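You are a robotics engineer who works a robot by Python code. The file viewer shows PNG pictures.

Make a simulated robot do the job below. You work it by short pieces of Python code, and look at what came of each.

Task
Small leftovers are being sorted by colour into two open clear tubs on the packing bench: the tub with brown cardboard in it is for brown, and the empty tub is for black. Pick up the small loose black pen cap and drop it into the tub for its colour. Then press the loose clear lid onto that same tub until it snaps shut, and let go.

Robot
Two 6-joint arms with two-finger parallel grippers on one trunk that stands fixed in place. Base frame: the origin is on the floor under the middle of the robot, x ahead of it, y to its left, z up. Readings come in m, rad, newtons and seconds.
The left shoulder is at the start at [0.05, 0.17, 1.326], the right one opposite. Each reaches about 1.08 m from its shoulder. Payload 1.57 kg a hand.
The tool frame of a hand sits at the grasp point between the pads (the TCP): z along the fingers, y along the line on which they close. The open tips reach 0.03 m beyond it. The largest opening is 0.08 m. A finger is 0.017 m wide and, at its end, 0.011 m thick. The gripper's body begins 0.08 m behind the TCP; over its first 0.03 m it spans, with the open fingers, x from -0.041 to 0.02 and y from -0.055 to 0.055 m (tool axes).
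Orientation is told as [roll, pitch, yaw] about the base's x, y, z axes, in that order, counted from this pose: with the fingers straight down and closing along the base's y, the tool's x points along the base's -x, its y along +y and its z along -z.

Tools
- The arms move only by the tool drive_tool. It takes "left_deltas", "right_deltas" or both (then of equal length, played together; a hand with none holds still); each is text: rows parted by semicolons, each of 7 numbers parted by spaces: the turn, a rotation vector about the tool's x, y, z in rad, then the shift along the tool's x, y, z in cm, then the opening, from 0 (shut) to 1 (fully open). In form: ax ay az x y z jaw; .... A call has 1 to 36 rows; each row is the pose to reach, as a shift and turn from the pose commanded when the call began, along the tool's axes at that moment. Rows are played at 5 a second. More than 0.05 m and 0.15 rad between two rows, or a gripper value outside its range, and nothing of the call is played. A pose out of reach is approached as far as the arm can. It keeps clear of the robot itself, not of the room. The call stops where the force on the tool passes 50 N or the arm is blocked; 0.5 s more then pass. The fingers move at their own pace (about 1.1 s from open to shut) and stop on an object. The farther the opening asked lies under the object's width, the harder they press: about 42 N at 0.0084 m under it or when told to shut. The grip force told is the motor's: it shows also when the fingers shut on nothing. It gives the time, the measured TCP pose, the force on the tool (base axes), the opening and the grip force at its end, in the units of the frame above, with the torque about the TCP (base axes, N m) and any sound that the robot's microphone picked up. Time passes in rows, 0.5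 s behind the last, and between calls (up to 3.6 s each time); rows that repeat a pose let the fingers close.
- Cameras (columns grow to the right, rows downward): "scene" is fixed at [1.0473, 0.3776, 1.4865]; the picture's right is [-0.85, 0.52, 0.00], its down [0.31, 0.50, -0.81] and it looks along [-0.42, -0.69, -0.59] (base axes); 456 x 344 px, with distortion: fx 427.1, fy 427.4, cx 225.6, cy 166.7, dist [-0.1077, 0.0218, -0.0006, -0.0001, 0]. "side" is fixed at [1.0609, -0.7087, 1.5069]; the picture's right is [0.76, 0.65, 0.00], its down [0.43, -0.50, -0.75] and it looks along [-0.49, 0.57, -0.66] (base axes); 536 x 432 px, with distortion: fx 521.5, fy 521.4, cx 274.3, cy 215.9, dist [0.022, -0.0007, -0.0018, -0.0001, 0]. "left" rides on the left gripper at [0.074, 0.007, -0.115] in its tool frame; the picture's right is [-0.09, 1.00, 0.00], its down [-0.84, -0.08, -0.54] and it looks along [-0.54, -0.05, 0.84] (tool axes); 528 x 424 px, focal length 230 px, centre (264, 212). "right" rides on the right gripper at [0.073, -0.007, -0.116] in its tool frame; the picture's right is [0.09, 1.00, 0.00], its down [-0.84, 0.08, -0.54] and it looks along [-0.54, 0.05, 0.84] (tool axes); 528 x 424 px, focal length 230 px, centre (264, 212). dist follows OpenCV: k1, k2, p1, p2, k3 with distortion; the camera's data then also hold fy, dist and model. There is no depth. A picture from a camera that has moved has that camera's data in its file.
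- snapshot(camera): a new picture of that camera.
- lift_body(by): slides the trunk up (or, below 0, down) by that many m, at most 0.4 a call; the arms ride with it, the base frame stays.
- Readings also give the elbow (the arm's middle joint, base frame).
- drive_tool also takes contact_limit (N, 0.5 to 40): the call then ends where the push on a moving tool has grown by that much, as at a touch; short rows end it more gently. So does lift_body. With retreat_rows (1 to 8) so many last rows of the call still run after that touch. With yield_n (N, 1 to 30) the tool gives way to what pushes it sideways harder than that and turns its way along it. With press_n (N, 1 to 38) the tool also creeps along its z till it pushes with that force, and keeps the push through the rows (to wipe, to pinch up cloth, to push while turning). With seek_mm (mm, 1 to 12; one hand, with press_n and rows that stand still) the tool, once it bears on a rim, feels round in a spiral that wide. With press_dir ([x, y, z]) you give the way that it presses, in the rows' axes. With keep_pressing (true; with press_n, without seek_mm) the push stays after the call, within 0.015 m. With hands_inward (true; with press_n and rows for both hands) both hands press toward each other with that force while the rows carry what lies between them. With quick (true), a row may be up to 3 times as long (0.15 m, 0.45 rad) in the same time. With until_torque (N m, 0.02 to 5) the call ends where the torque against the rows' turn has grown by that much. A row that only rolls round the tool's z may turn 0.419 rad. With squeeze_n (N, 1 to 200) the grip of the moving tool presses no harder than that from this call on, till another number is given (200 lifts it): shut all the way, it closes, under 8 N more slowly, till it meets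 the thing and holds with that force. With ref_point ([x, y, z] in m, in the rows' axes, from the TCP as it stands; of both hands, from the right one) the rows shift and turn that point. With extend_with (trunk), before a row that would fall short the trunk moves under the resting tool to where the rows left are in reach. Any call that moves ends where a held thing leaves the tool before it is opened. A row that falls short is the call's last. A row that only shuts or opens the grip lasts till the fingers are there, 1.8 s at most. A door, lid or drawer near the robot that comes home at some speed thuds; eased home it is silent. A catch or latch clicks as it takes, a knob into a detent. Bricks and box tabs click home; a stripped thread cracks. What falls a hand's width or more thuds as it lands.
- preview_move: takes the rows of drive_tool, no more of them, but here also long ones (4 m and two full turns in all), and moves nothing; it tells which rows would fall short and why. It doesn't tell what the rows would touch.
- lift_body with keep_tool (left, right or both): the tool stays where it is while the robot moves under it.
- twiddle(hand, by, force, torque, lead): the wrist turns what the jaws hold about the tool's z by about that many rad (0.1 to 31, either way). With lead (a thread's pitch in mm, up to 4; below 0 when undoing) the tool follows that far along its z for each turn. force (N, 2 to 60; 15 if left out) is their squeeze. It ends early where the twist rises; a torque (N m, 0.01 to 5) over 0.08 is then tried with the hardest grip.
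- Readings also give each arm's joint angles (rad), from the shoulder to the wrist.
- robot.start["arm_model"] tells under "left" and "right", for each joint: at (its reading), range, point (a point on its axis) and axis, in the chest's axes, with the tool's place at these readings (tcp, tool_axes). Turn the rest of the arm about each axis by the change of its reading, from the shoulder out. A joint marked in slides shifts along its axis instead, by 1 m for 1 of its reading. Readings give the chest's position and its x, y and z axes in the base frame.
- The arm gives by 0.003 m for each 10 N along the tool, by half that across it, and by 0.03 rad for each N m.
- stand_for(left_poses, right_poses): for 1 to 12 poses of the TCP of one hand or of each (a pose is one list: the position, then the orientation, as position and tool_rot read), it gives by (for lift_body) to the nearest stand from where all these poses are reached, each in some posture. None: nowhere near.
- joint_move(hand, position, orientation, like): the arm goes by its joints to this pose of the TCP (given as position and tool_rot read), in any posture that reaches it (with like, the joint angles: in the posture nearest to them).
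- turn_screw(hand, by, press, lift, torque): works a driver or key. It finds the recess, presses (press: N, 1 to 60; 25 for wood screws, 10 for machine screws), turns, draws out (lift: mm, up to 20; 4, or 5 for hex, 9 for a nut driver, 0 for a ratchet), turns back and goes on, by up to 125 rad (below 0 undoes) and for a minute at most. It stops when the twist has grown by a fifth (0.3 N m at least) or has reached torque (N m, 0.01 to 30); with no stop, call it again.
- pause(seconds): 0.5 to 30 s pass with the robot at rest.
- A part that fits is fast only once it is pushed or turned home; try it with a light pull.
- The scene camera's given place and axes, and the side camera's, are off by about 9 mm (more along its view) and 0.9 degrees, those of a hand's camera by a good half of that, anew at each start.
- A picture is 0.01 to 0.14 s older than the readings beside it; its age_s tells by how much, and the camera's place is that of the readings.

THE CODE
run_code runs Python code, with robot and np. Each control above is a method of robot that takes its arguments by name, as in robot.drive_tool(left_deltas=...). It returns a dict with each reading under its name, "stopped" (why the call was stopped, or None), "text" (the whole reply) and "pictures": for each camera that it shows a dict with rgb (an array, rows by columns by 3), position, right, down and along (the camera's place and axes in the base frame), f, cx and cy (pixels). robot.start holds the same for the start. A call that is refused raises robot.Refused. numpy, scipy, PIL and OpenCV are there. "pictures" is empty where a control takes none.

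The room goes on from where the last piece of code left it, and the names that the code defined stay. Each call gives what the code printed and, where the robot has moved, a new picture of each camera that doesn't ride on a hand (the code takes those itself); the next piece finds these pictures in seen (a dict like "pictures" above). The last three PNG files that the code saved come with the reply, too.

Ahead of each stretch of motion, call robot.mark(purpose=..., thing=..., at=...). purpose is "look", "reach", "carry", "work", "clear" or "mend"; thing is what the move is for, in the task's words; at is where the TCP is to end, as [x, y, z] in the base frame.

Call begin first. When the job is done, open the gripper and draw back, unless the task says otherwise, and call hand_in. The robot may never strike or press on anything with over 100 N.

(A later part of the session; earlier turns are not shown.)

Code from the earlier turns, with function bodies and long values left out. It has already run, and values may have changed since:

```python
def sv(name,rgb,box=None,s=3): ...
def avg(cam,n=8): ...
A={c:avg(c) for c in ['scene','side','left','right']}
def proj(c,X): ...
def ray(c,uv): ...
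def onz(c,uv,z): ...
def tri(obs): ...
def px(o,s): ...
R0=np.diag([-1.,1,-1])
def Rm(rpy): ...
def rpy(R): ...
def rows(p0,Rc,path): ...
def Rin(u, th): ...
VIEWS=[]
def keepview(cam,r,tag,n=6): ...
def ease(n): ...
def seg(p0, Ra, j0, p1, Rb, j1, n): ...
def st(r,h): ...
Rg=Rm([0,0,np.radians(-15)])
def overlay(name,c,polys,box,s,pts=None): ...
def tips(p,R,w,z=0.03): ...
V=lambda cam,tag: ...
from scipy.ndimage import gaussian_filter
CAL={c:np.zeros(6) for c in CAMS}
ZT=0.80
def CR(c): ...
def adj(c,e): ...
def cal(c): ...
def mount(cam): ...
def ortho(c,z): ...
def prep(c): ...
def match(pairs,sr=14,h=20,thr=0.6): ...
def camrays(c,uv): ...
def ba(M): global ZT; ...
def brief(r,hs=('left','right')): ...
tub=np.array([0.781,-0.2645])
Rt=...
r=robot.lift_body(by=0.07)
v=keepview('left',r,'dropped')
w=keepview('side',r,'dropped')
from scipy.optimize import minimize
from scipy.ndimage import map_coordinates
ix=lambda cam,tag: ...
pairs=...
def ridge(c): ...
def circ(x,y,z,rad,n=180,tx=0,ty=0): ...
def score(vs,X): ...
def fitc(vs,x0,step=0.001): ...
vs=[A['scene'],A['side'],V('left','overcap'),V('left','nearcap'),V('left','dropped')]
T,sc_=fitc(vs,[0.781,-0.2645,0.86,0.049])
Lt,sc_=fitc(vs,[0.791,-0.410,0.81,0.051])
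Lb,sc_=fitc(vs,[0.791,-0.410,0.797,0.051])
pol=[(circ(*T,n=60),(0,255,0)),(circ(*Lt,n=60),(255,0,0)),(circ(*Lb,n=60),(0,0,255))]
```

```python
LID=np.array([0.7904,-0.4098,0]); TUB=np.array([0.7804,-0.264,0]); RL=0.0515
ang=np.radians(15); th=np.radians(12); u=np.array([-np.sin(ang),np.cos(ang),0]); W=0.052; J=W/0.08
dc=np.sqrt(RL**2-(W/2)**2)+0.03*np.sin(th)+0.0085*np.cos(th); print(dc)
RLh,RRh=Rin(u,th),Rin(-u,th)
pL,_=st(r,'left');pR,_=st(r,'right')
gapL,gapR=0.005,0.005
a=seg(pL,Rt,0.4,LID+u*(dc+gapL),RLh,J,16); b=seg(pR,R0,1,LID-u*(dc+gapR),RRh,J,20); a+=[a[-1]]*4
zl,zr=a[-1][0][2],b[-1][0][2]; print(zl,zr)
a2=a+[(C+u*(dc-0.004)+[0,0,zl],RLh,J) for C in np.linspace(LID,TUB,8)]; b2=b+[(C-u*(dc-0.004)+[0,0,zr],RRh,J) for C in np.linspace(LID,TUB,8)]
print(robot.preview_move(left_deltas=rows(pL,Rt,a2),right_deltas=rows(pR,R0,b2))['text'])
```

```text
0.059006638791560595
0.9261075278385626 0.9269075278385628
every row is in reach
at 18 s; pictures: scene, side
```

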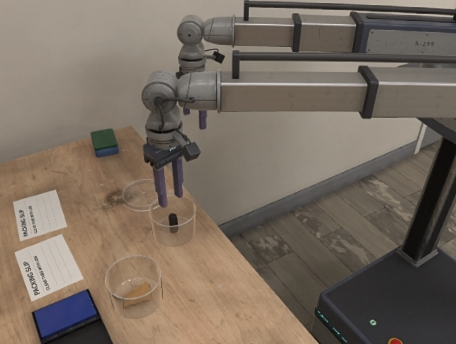

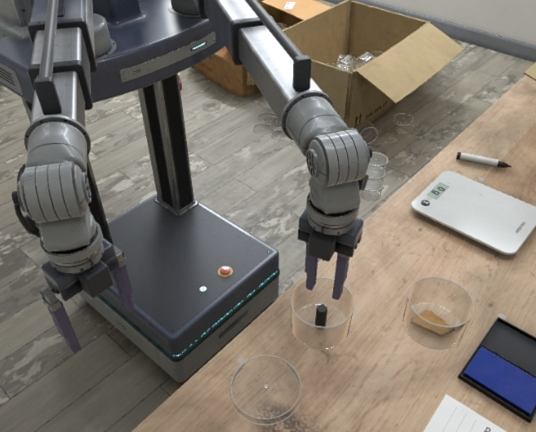

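```python
robot.mark(purpose='reach',thing='clear lid',at=[*(LID-u*dc)[:2],0.831])
a=seg(pL,Rt,0.4,LID+u*(dc+gapL),RLh,J,20)
r=robot.drive_tool(left_deltas=rows(pL,Rt,a),right_deltas=rows(pR,R0,b)); brief(r)
print(a[-1][0],rpy(RLh),b[-1][0],rpy(RRh)); print(r['left_joint angles'],r['right_joint angles'])
v=keepview('left',r,'overlid'); sv('a.png',v['rgb'],s=2)
v=keepview('right',r,'overlid'); sv('b.png',v['rgb'],s=2)
```

```text
t 22.4 stopped None chest z 1.1412
left [0.7734, -0.3466, 0.9255] [0.003, -0.209, -1.307] F [0.5, -0.8, 0.3] T [-0.03, 0.01, 0.02] w 0.0509 0.1
right [0.8075, -0.4713, 0.9262] [-0.006, -0.208, 1.836] F [0.4, -0.5, 0.0] T [0.01, 0.0, 0.01] w 0.052 0.0
[ 0.7738 -0.348   0.9261] [-0.     -0.2094 -1.309 ] [ 0.807  -0.4716  0.9269] [ 0.     -0.2094  1.8326]
[-0.586, 0.0, 0.218, 0.234, 0.136, -1.414, -0.731] [0.422, 0.0, 0.22, 0.22, 0.166, -1.696, -2.248]
at 22 s; pictures: scene, side, a.png, b.png
```

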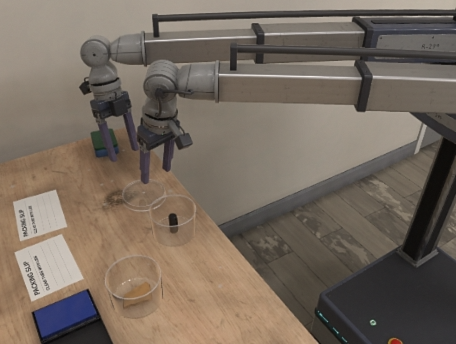

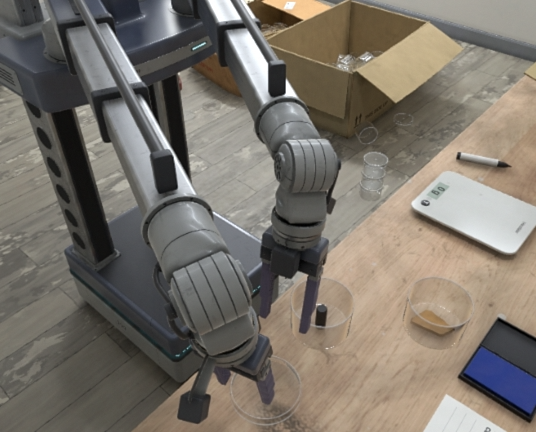

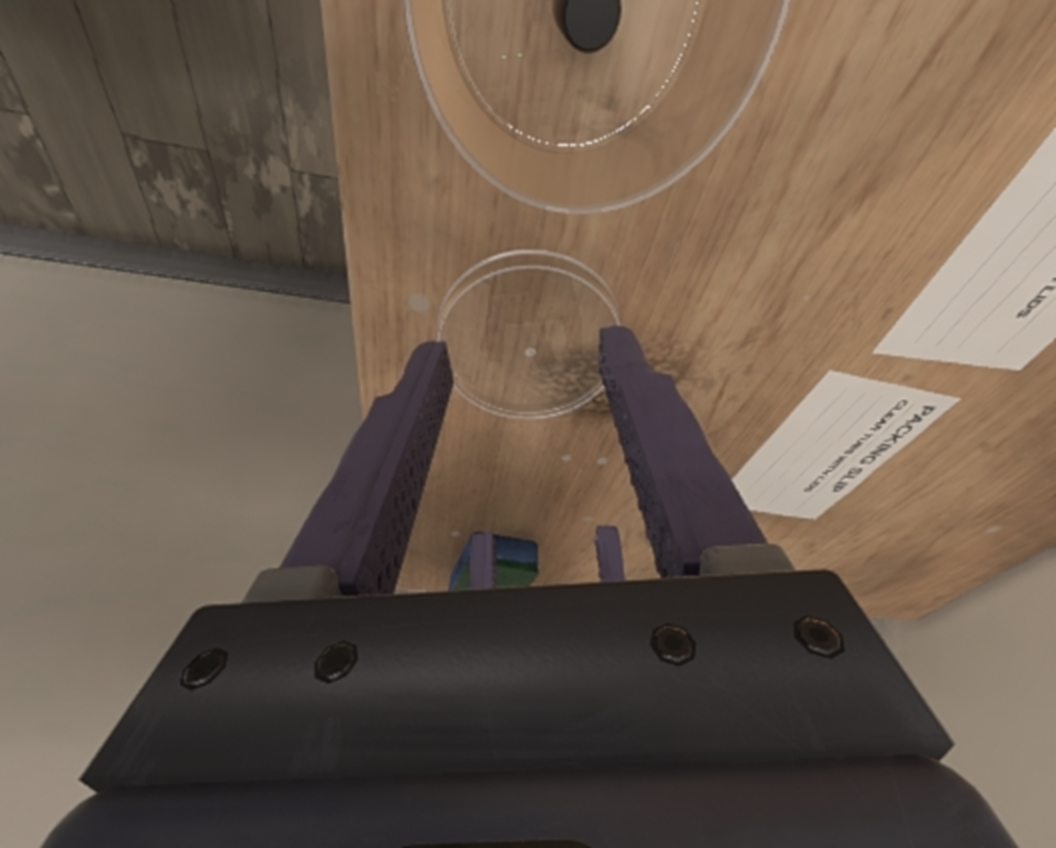

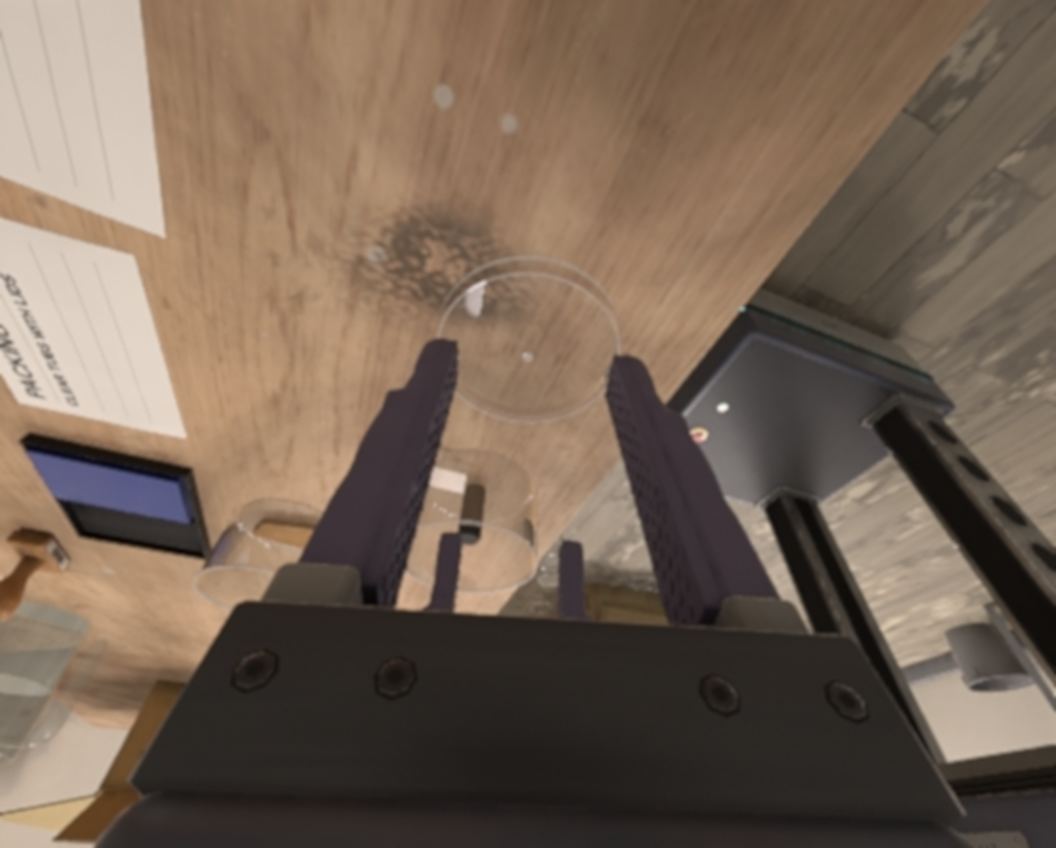

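```python
il,ir=ix('left','overlid'),ix('right','overlid')
pairs+=[(il,ir),(il,1),(ir,1),(il,ix('left','dropped')),(ir,3),(ir,0)]
for it in range(2):
    M=match(pairs,sr=[6,4][it]); f=ba(M)
print(ZT,CAL,VIEWS[il]['e'],VIEWS[ir]['e'])
vs=[A['scene'],A['side'],V('left','dropped'),VIEWS[il],VIEWS[ir]]
T,sc_=fitc(vs,T);print(T,sc_)
Lt,sc_=fitc(vs,Lt);print(Lt,sc_)
if np.linalg.norm(Lt[:2]-LID[:2])<0.0015:
    r=robot.lift_body(by=-0.078); brief(r)
    v=keepview('left',r,'nearlid'); sv('a.png',v['rgb'],s=2)
    v=keepview('right',r,'nearlid'); sv('b.png',v['rgb'],s=2)
    v=keepview('scene',r,'nearlid'); sv('c.png',v['rgb'],(80,130,220,260),7)
```

```text
0.798827628702583 {'scene': array([-0.0007,  0.0036,  0.017 , -0.0035,  0.0061, -0.0046]), 'side': array([-0.0026,  0.0038, -0.0044,  0.0003,  0.0023, -0.0097]), 'left': array([ 0.0009,  0.0068,  0.0017, -0.0021,  0.0037, -0.0024]), 'right': array([-0.001 ,  0.001 ,  0.0007, -0.0076,  0.0009, -0.004 ])} [ 0.0006  0.     -0.0004 -0.      0.0008  0.    ] [-0.      0.0001 -0.0008 -0.0008 -0.0005 -0.0006]
[ 0.7799 -0.2637  0.8648  0.0494] 0.3206372516416638
[ 0.7896 -0.4094  0.8135  0.0509] 0.34168398365999836
t 23.9 stopped None chest z 1.065
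left [0.7738, -0.3481, 0.8481] [0.003, -0.209, -1.307] F [0.0, -1.0, 0.1] T [-0.01, 0.01, -0.01] w 0.0509 0.1
right [0.807, -0.4699, 0.8486] [-0.006, -0.208, 1.836] F [0.1, -0.1, -0.5] T [-0.02, -0.02, -0.01] w 0.052 0.1
at 24 s; pictures: scene, side, a.png, b.png, c.png
```

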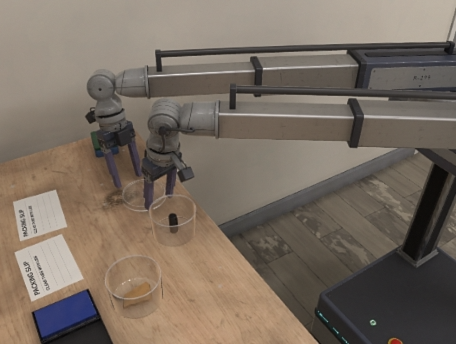

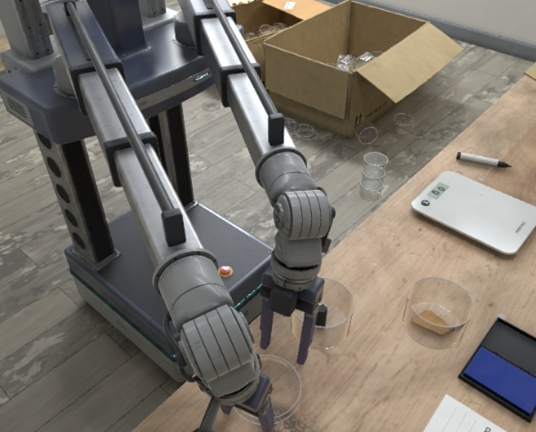

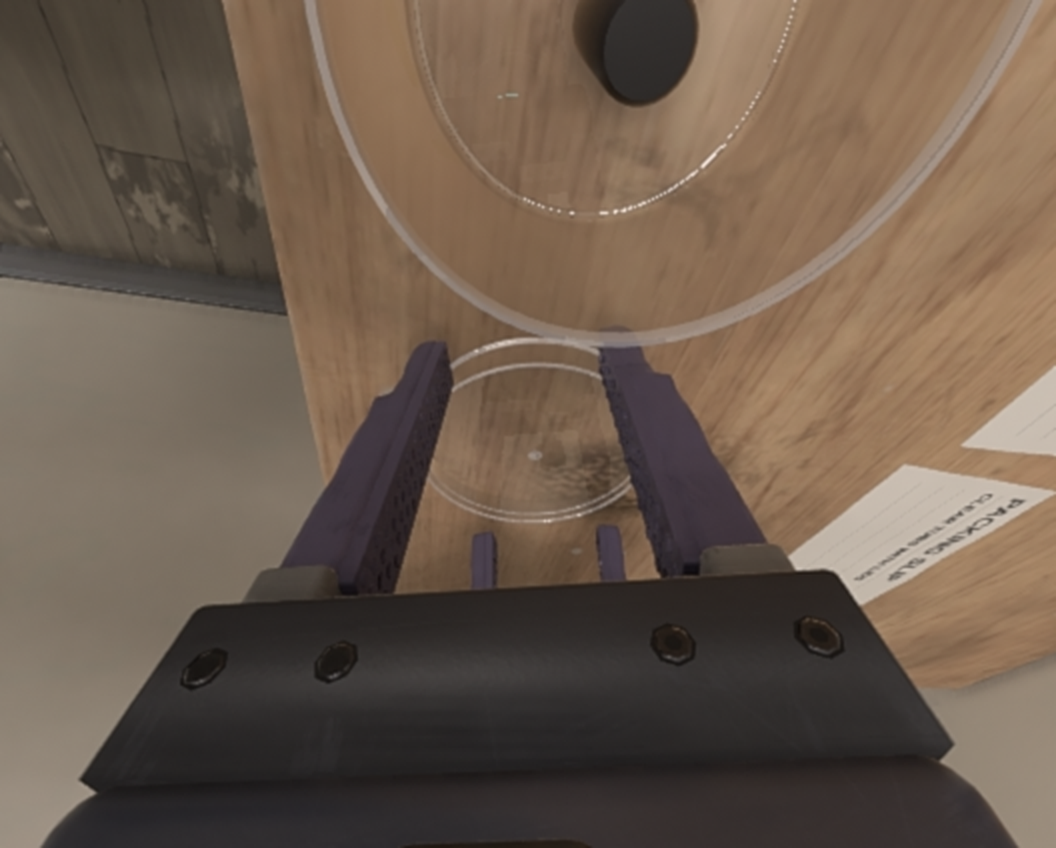

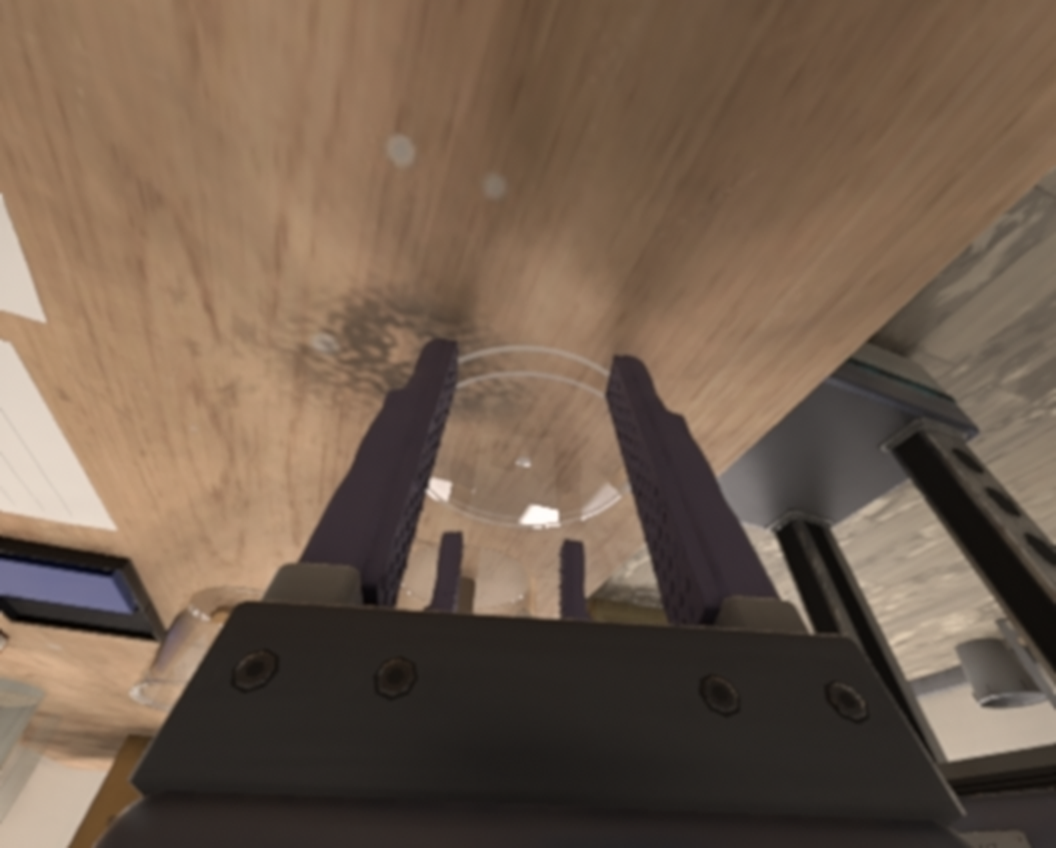

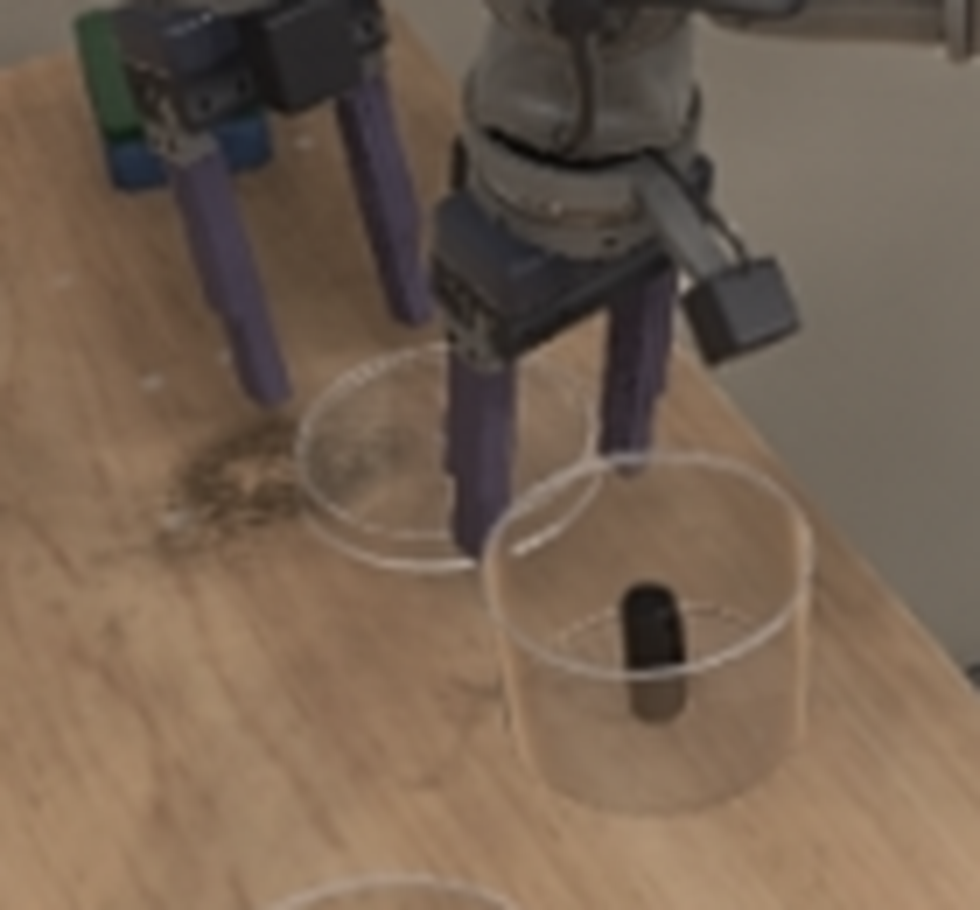

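```python
il2,ir2=ix('left','nearlid'),ix('right','nearlid')
pairs+=[(il2,il),(ir2,ir),(ir2,1),(il2,1),(il2,ir)]
M=match(pairs,sr=5); f=ba(M)
print(ZT,CAL,VIEWS[il2].get('e'),VIEWS[ir2].get('e'))
cl,cr=VIEWS[il2],VIEWS[ir2]
Lt2,sc_=fitc([cl,cr],Lt);print(Lt2,sc_)
def mt_(c): # tool pose implied by the calibrated camera
    m=adj(mount(c['cam']),CAL[c['cam']]); d=cal(c); R=CR(d)@CR(m).T; return d['position']-R@m['position'],R
print(mt_(cl)[0],cl['tp'],mt_(cr)[0],cr['tp'])
pol=[(tips(*mt_(cl),cl['w']),(0,255,0)),(tips(*mt_(cr),cr['w']),(0,255,255)),(circ(*Lt2,n=60),(255,0,0)),(circ(Lt2[0],Lt2[1],ZT,Lt2[3],n=60),(0,0,255))]
overlay('a.png',cal(cl),pol,(195,155,335,300),8);overlay('b.png',cal(cr),pol,(195,155,335,300),8);
```

```text
0.7989510435290949 {'scene': array([-0.0007,  0.0035,  0.0175, -0.0035,  0.006 , -0.0046]), 'side': array([-0.0027,  0.0039, -0.0041,  0.0003,  0.0022, -0.0096]), 'left': array([ 0.0006,  0.0069,  0.0019, -0.002 ,  0.0034, -0.0024]), 'right': array([-0.0012,  0.0014,  0.0005, -0.0076,  0.0011, -0.0048])} [-0.0009 -0.0003  0.0005  0.0004 -0.0012 -0.    ] [-0.0006  0.0004 -0.0007 -0.0001  0.0002 -0.0016]
[ 0.7896 -0.4098  0.8133  0.0508] 0.10669137923866305
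[ 0.7734 -0.3474  0.8475] [ 0.7738 -0.3481  0.8481] [ 0.8076 -0.4703  0.8481] [ 0.807  -0.4699  0.8486]
at 24 s; pictures: a.png, b.png
```

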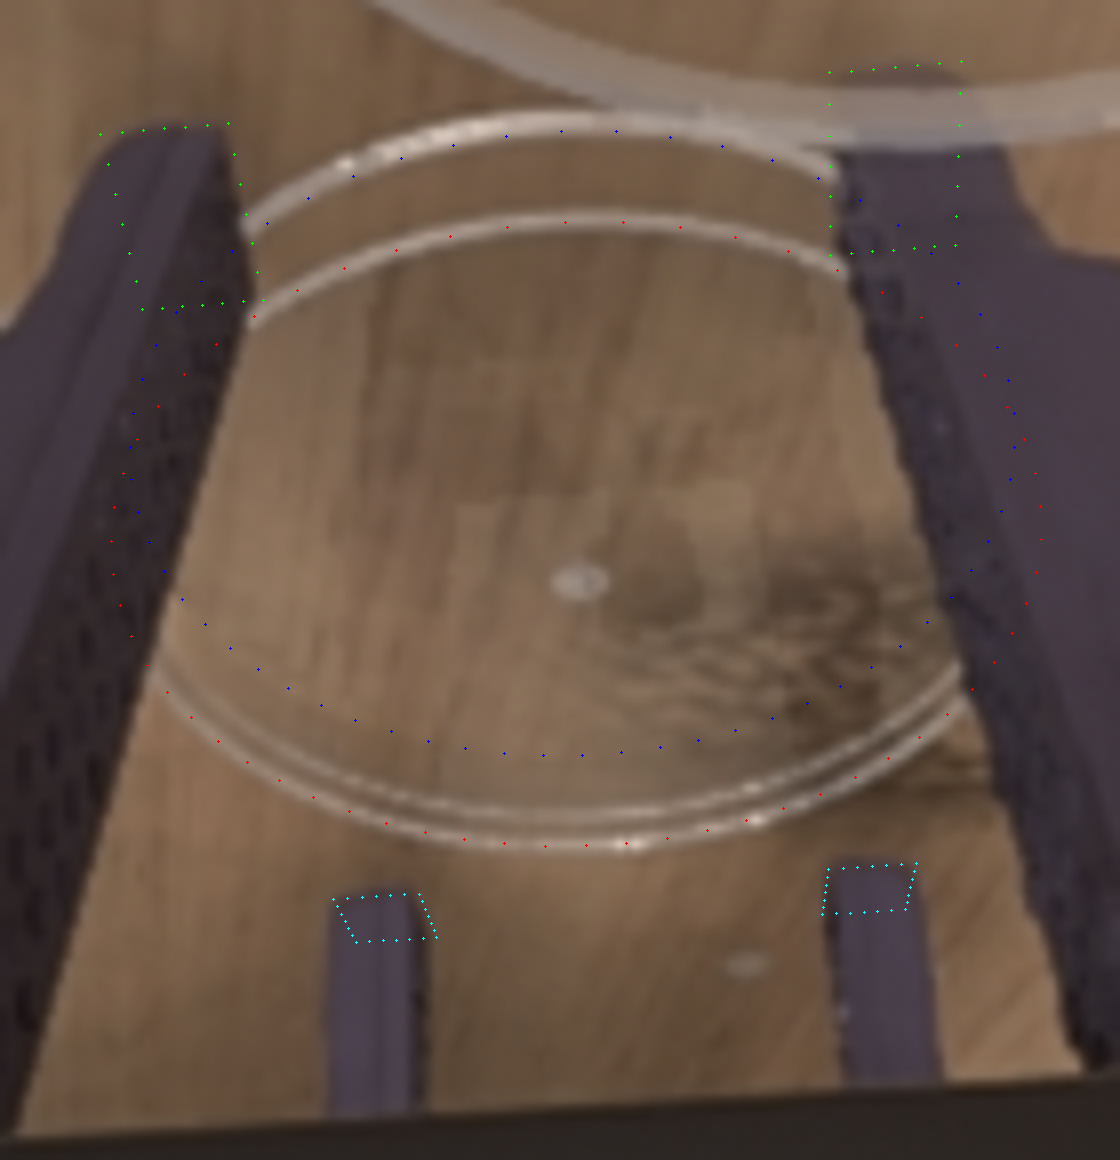

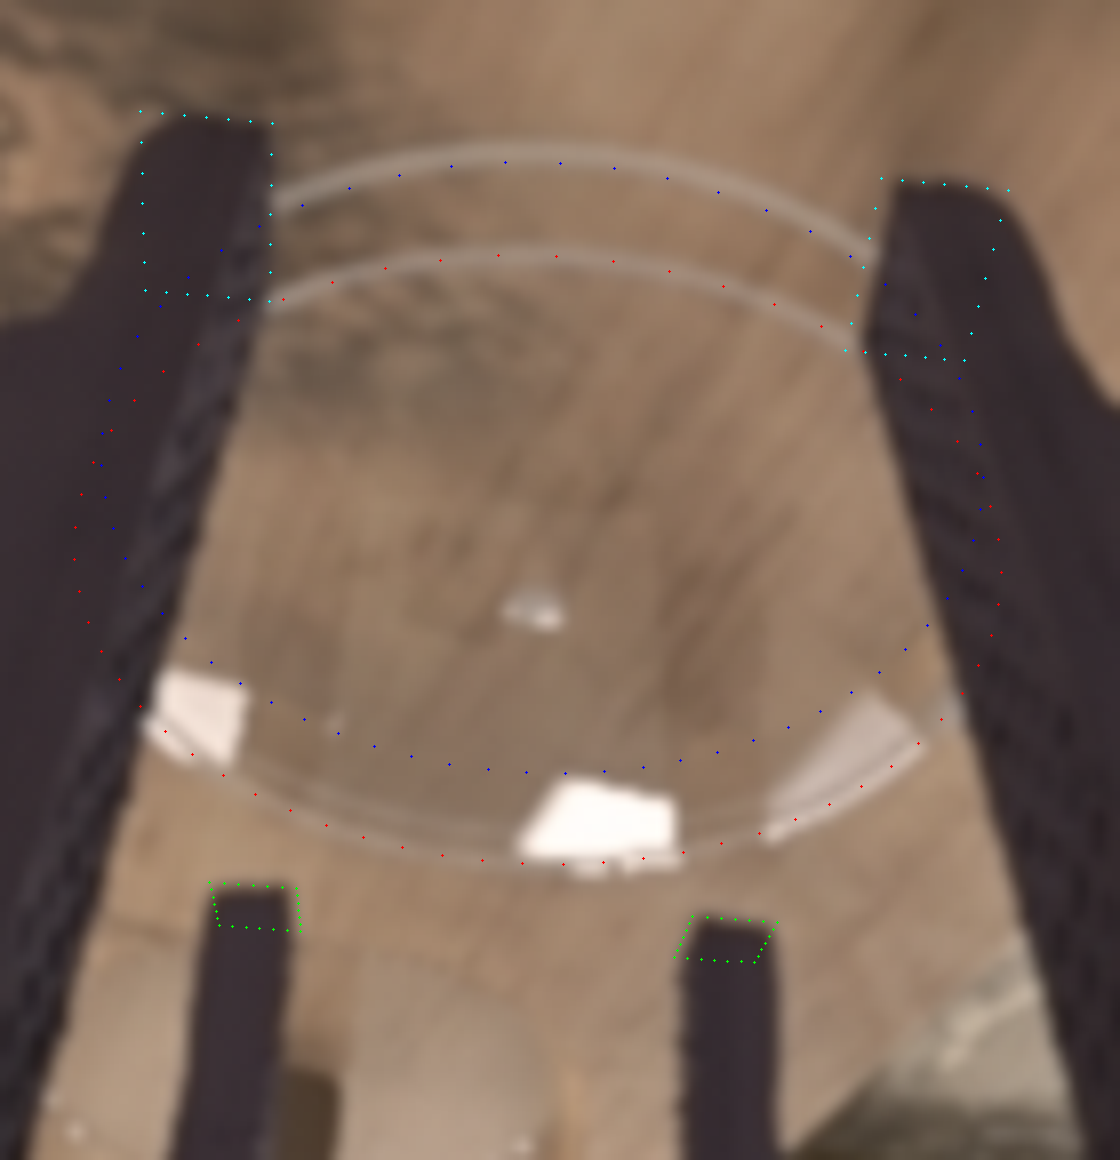

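```python
r=robot.lift_body(by=-0.015,contact_limit=5); brief(r)
if r['stopped'] is None:
    pL,_=st(r,'left');pR,_=st(r,'right')
    mid=RRh.T@((pL-pR)/2)
    still='; '.join(['0 0 0 0 0 0 %.4f'%J]*6)
    r=robot.drive_tool(left_deltas=still,right_deltas=still,press_n=5,hands_inward=True,ref_point=[float(x) for x in mid]); print(r['text'])
cl=keepview('left',r,'squeeze'); sv('a.png',cl['rgb'],(180,140,350,300),6)
cr=keepview('right',r,'squeeze'); sv('b.png',cr['rgb'],(180,140,350,300),6)
v=keepview('scene',r,'squeeze'); sv('c.png',v['rgb'],(80,130,220,260),7)
```

```text
t 25.7 stopped None chest z 1.0489
left [0.7738, -0.3475, 0.8323] [0.003, -0.209, -1.307] F [0.3, -0.3, 0.1] T [0.06, 0.02, 0.02] w 0.0509 0.0
right [0.8058, -0.4697, 0.8325] [-0.006, -0.206, 1.836] F [-0.9, -0.4, 0.0] T [0.03, -0.02, 0.0] w 0.052 0.0
time_s: 27.0
left_position: [0.7732, -0.3513, 0.8322]
left_tool_rot: [0.001, -0.202, -1.309]
left_wrist_force: [-1.1, 4.0, 2.3]
left_mean force: [-0.7, 2.98, 0.98]
left_ft_torque: [0.08, 0.07, -0.03]
left_grip_width: 0.0512
left_grasp_force: 0.3
left_joint angles: [-0.592, 0.0, 0.222, 0.236, 0.133, -1.415, -0.728]
left_elbow: [0.6807, -0.2501, 1.0501]
right_position: [0.8054, -0.4671, 0.8327]
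right_tool_rot: [-0.001, -0.203, 1.832]
right_wrist_force: [1.9, -3.7, 1.2]
right_mean force: [0.69, -2.72, 0.43]
right_ft_torque: [-0.09, -0.06, 0.04]
right_grip_width: 0.0525
right_grasp_force: 0.6
right_joint angles: [0.417, 0.0, 0.218, 0.218, 0.161, -1.696, -2.239]
right_elbow: [0.7249, -0.4684, 1.0502]
left joints allow a turn about the tool's z of: [2.269, -3.665]
right joints allow a turn about the tool's z of: [5.236, -0.698]
trunk travel left (down, up): [-0.555, 0.415]
chest position: [0.0015, -0.0011, 1.049]
chest axes: [[1.0, 0.0, -0.0008], [0.0, 1.0, 0.0011], [0.0008, -0.0011, 1.0]]
at 27 s; pictures: scene, side, a.png, b.png, c.png
```

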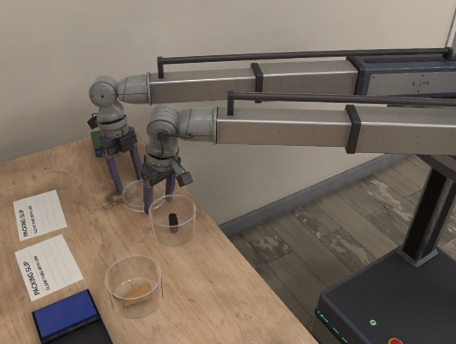

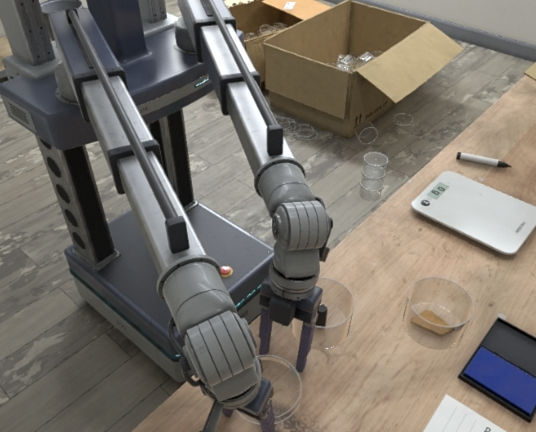

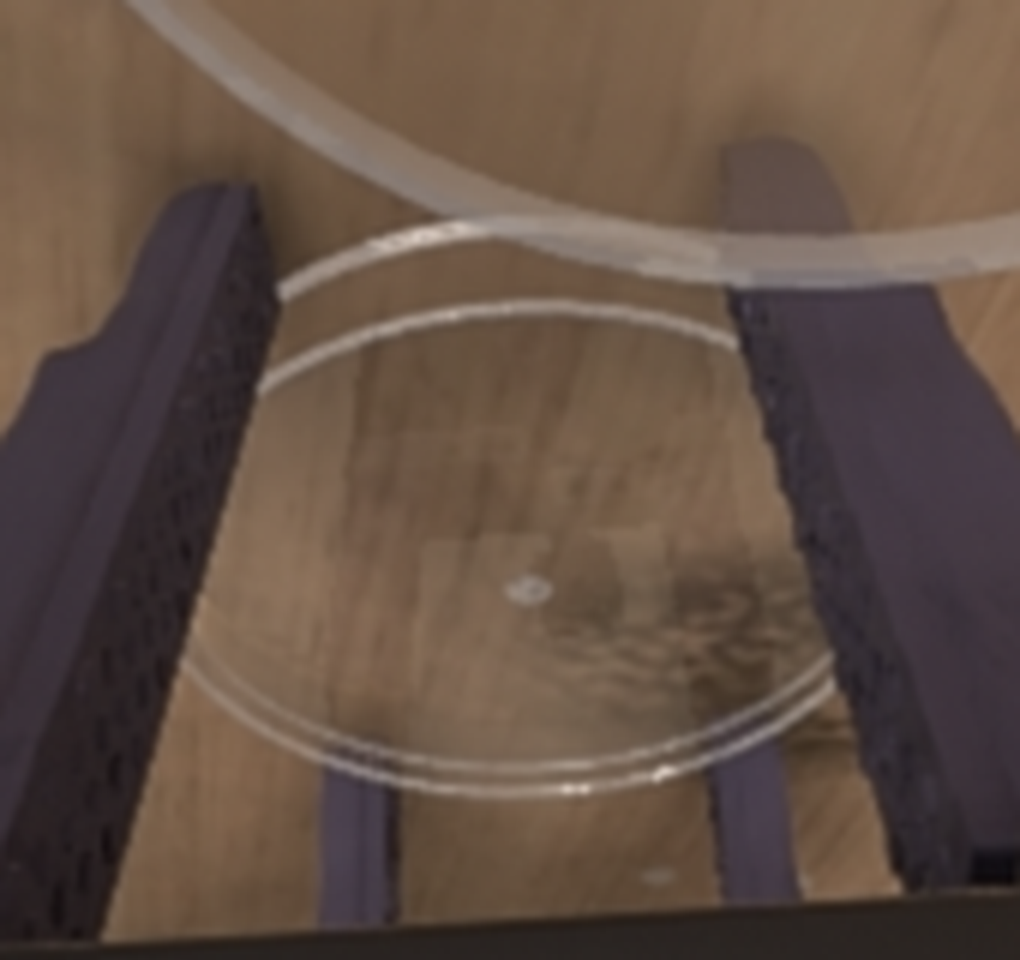

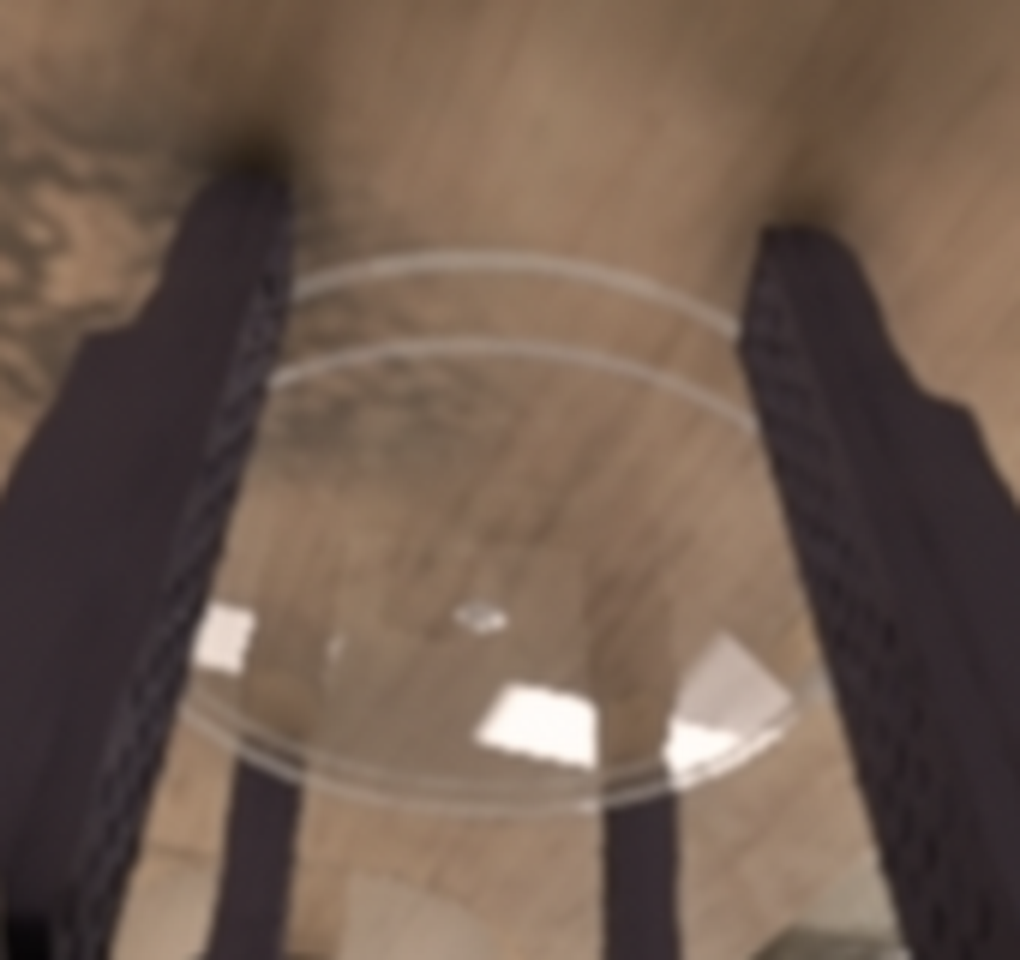

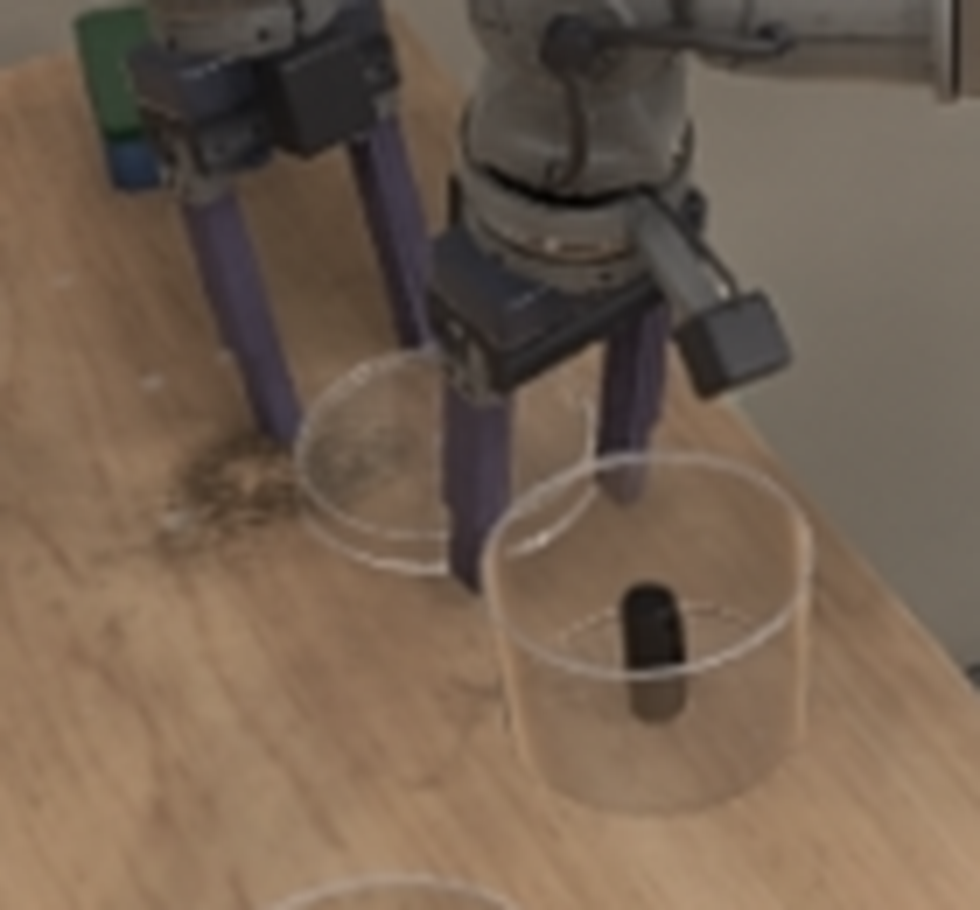

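```python
robot.mark(purpose='carry',thing='clear lid',at=[*(TUB-u*dc)[:2],0.895])
r=robot.lift_body(by=0.08); brief(r)
cl=keepview('left',r,'lifted'); sv('a.png',cl['rgb'],(180,140,350,300),6)
cr=keepview('right',r,'lifted'); sv('b.png',cr['rgb'],(180,140,350,300),6)
v=keepview('scene',r,'lifted'); sv('c.png',v['rgb'],(80,110,220,250),7)
```

```text
t 28.6 stopped None chest z 1.1297
left [0.7753, -0.352, 0.911] [0.001, -0.202, -1.309] F [-1.7, 3.8, -0.4] T [0.07, 0.05, -0.02] w 0.051 1.1
right [0.8064, -0.467, 0.9122] [0.001, -0.205, 1.834] F [1.9, -3.6, -0.3] T [-0.1, -0.04, 0.03] w 0.0525 1.1
at 29 s; pictures: scene, side, a.png, b.png, c.png
```

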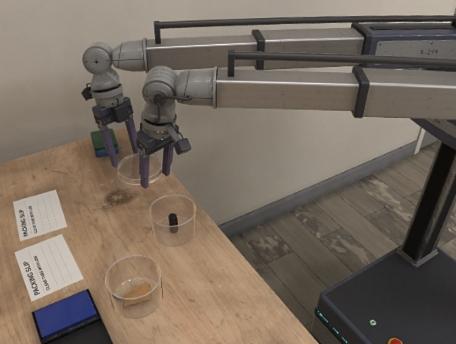

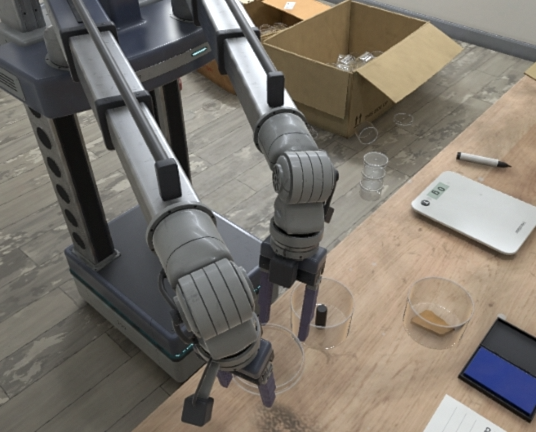

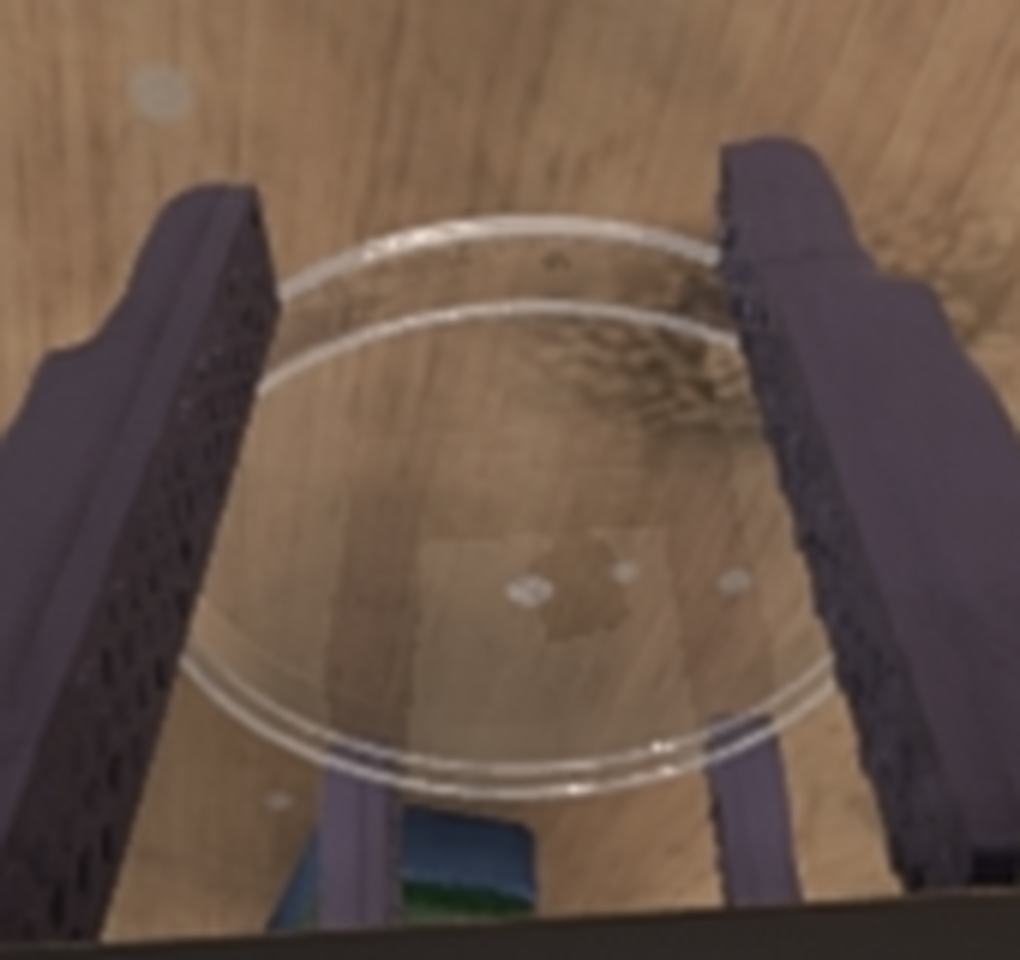

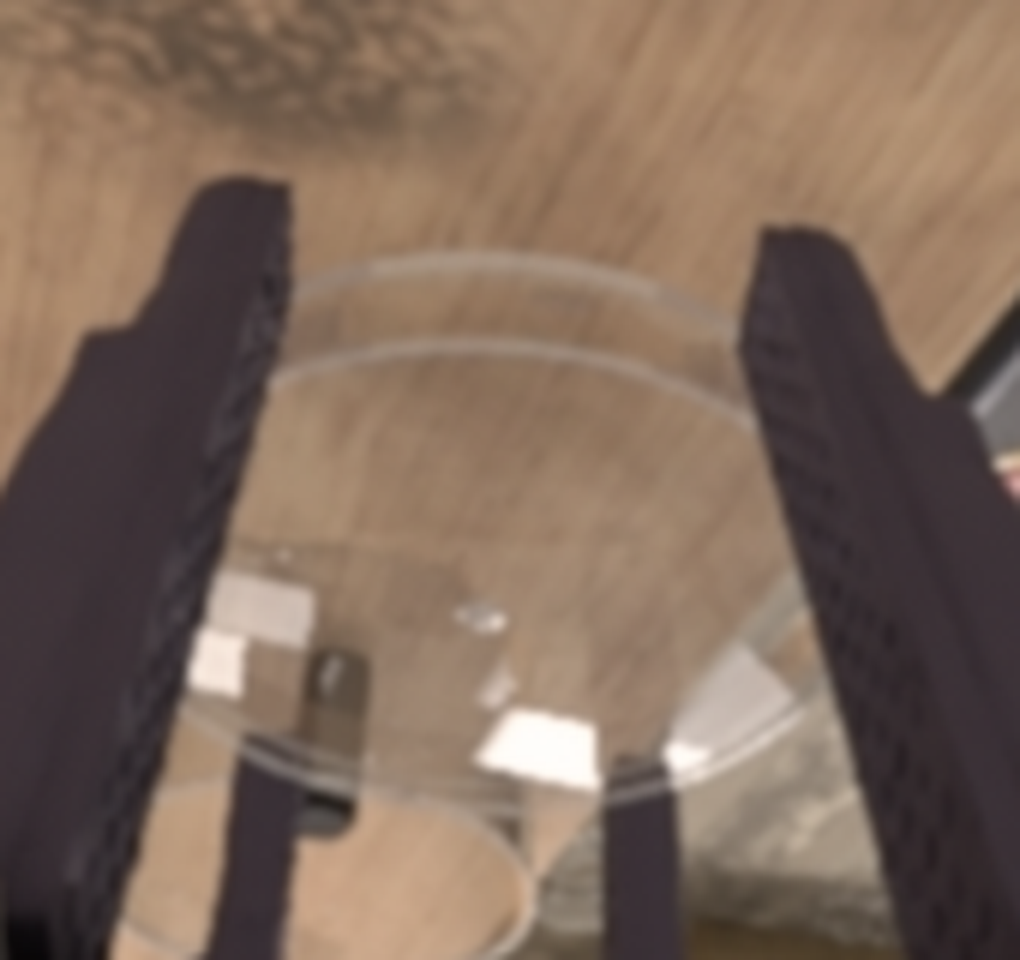

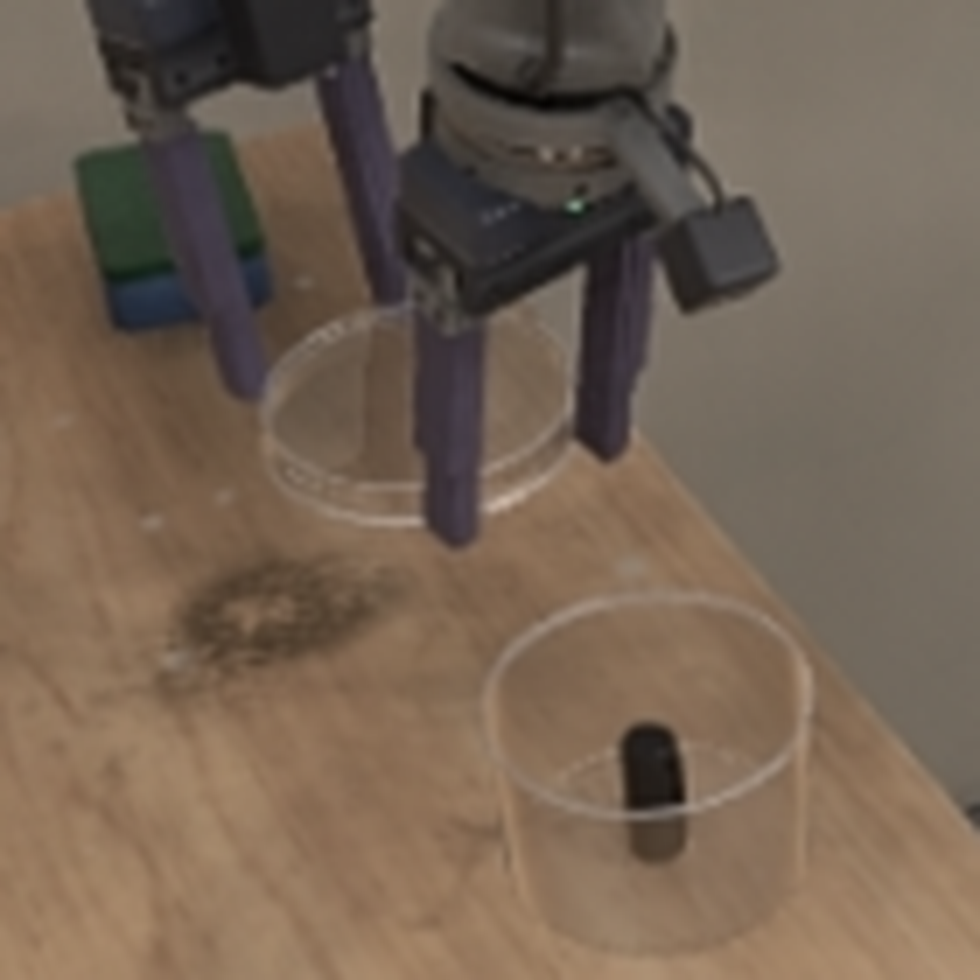

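```python
sd=keepview('side',r,'lifted')
Lc,s_=fitc([cl,cr,v,sd],[0.790,-0.4095,0.893,0.0509]);print(Lc,s_)
print(fitc([v,sd],[0.790,-0.4095,0.893,0.0509]))
T,s_=fitc([A['scene'],A['side'],V('left','dropped'),VIEWS[il],V('left','overtub')],T);print(T,s_)
D=np.array([*(T[:2]-Lc[:2]),0]);print(D)
def both(D,n,extra=0):
    ss=list(ease(n))+[1]*extra
    return dict(left_deltas=rows(np.zeros(3),RLh,[(D*s,RLh,J) for s in ss]),right_deltas=rows(np.zeros(3),RRh,[(D*s,RRh,J) for s in ss]))
kw=both(D,20)
pv=robot.preview_move(**kw)['text'];print(pv)
if pv.startswith('every') and abs(D[1]-0.146)<0.004:
    r=robot.drive_tool(**kw,press_n=5,hands_inward=True,ref_point=[float(x) for x in mid]); brief(r)
    cl=keepview('left',r,'above'); sv('a.png',cl['rgb'],(180,110,350,300),6)
    cr=keepview('right',r,'above'); sv('b.png',cr['rgb'],(180,110,350,300),6)
    v=keepview('scene',r,'above'); sv('c.png',v['rgb'],(110,140,240,260),7); sd=keepview('side',r,'above')
```

```text
[ 0.7904 -0.4091  0.8935  0.051 ] 0.23592168202468045
(array([ 0.7904, -0.4086,  0.8928,  0.0506]), np.float64(0.13424909734034204))
[ 0.7798 -0.2639  0.865   0.0494] 0.3610407158120439
[-0.0106  0.1452  0.    ]
every row is in reach
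t 32.9 stopped None chest z 1.1287
left [0.7686, -0.2215, 0.913] [0.002, -0.21, -1.308] F [0.3, -0.9, 0.3] T [-0.01, -0.02, -0.02] w 0.0509 0.1
right [0.7919, -0.3063, 0.9131] [0.002, -0.212, 1.834] F [-0.4, 0.3, 0.3] T [-0.01, -0.03, 0.02] w 0.0517 0.0
at 33 s; pictures: scene, side, a.png, b.png, c.png
```

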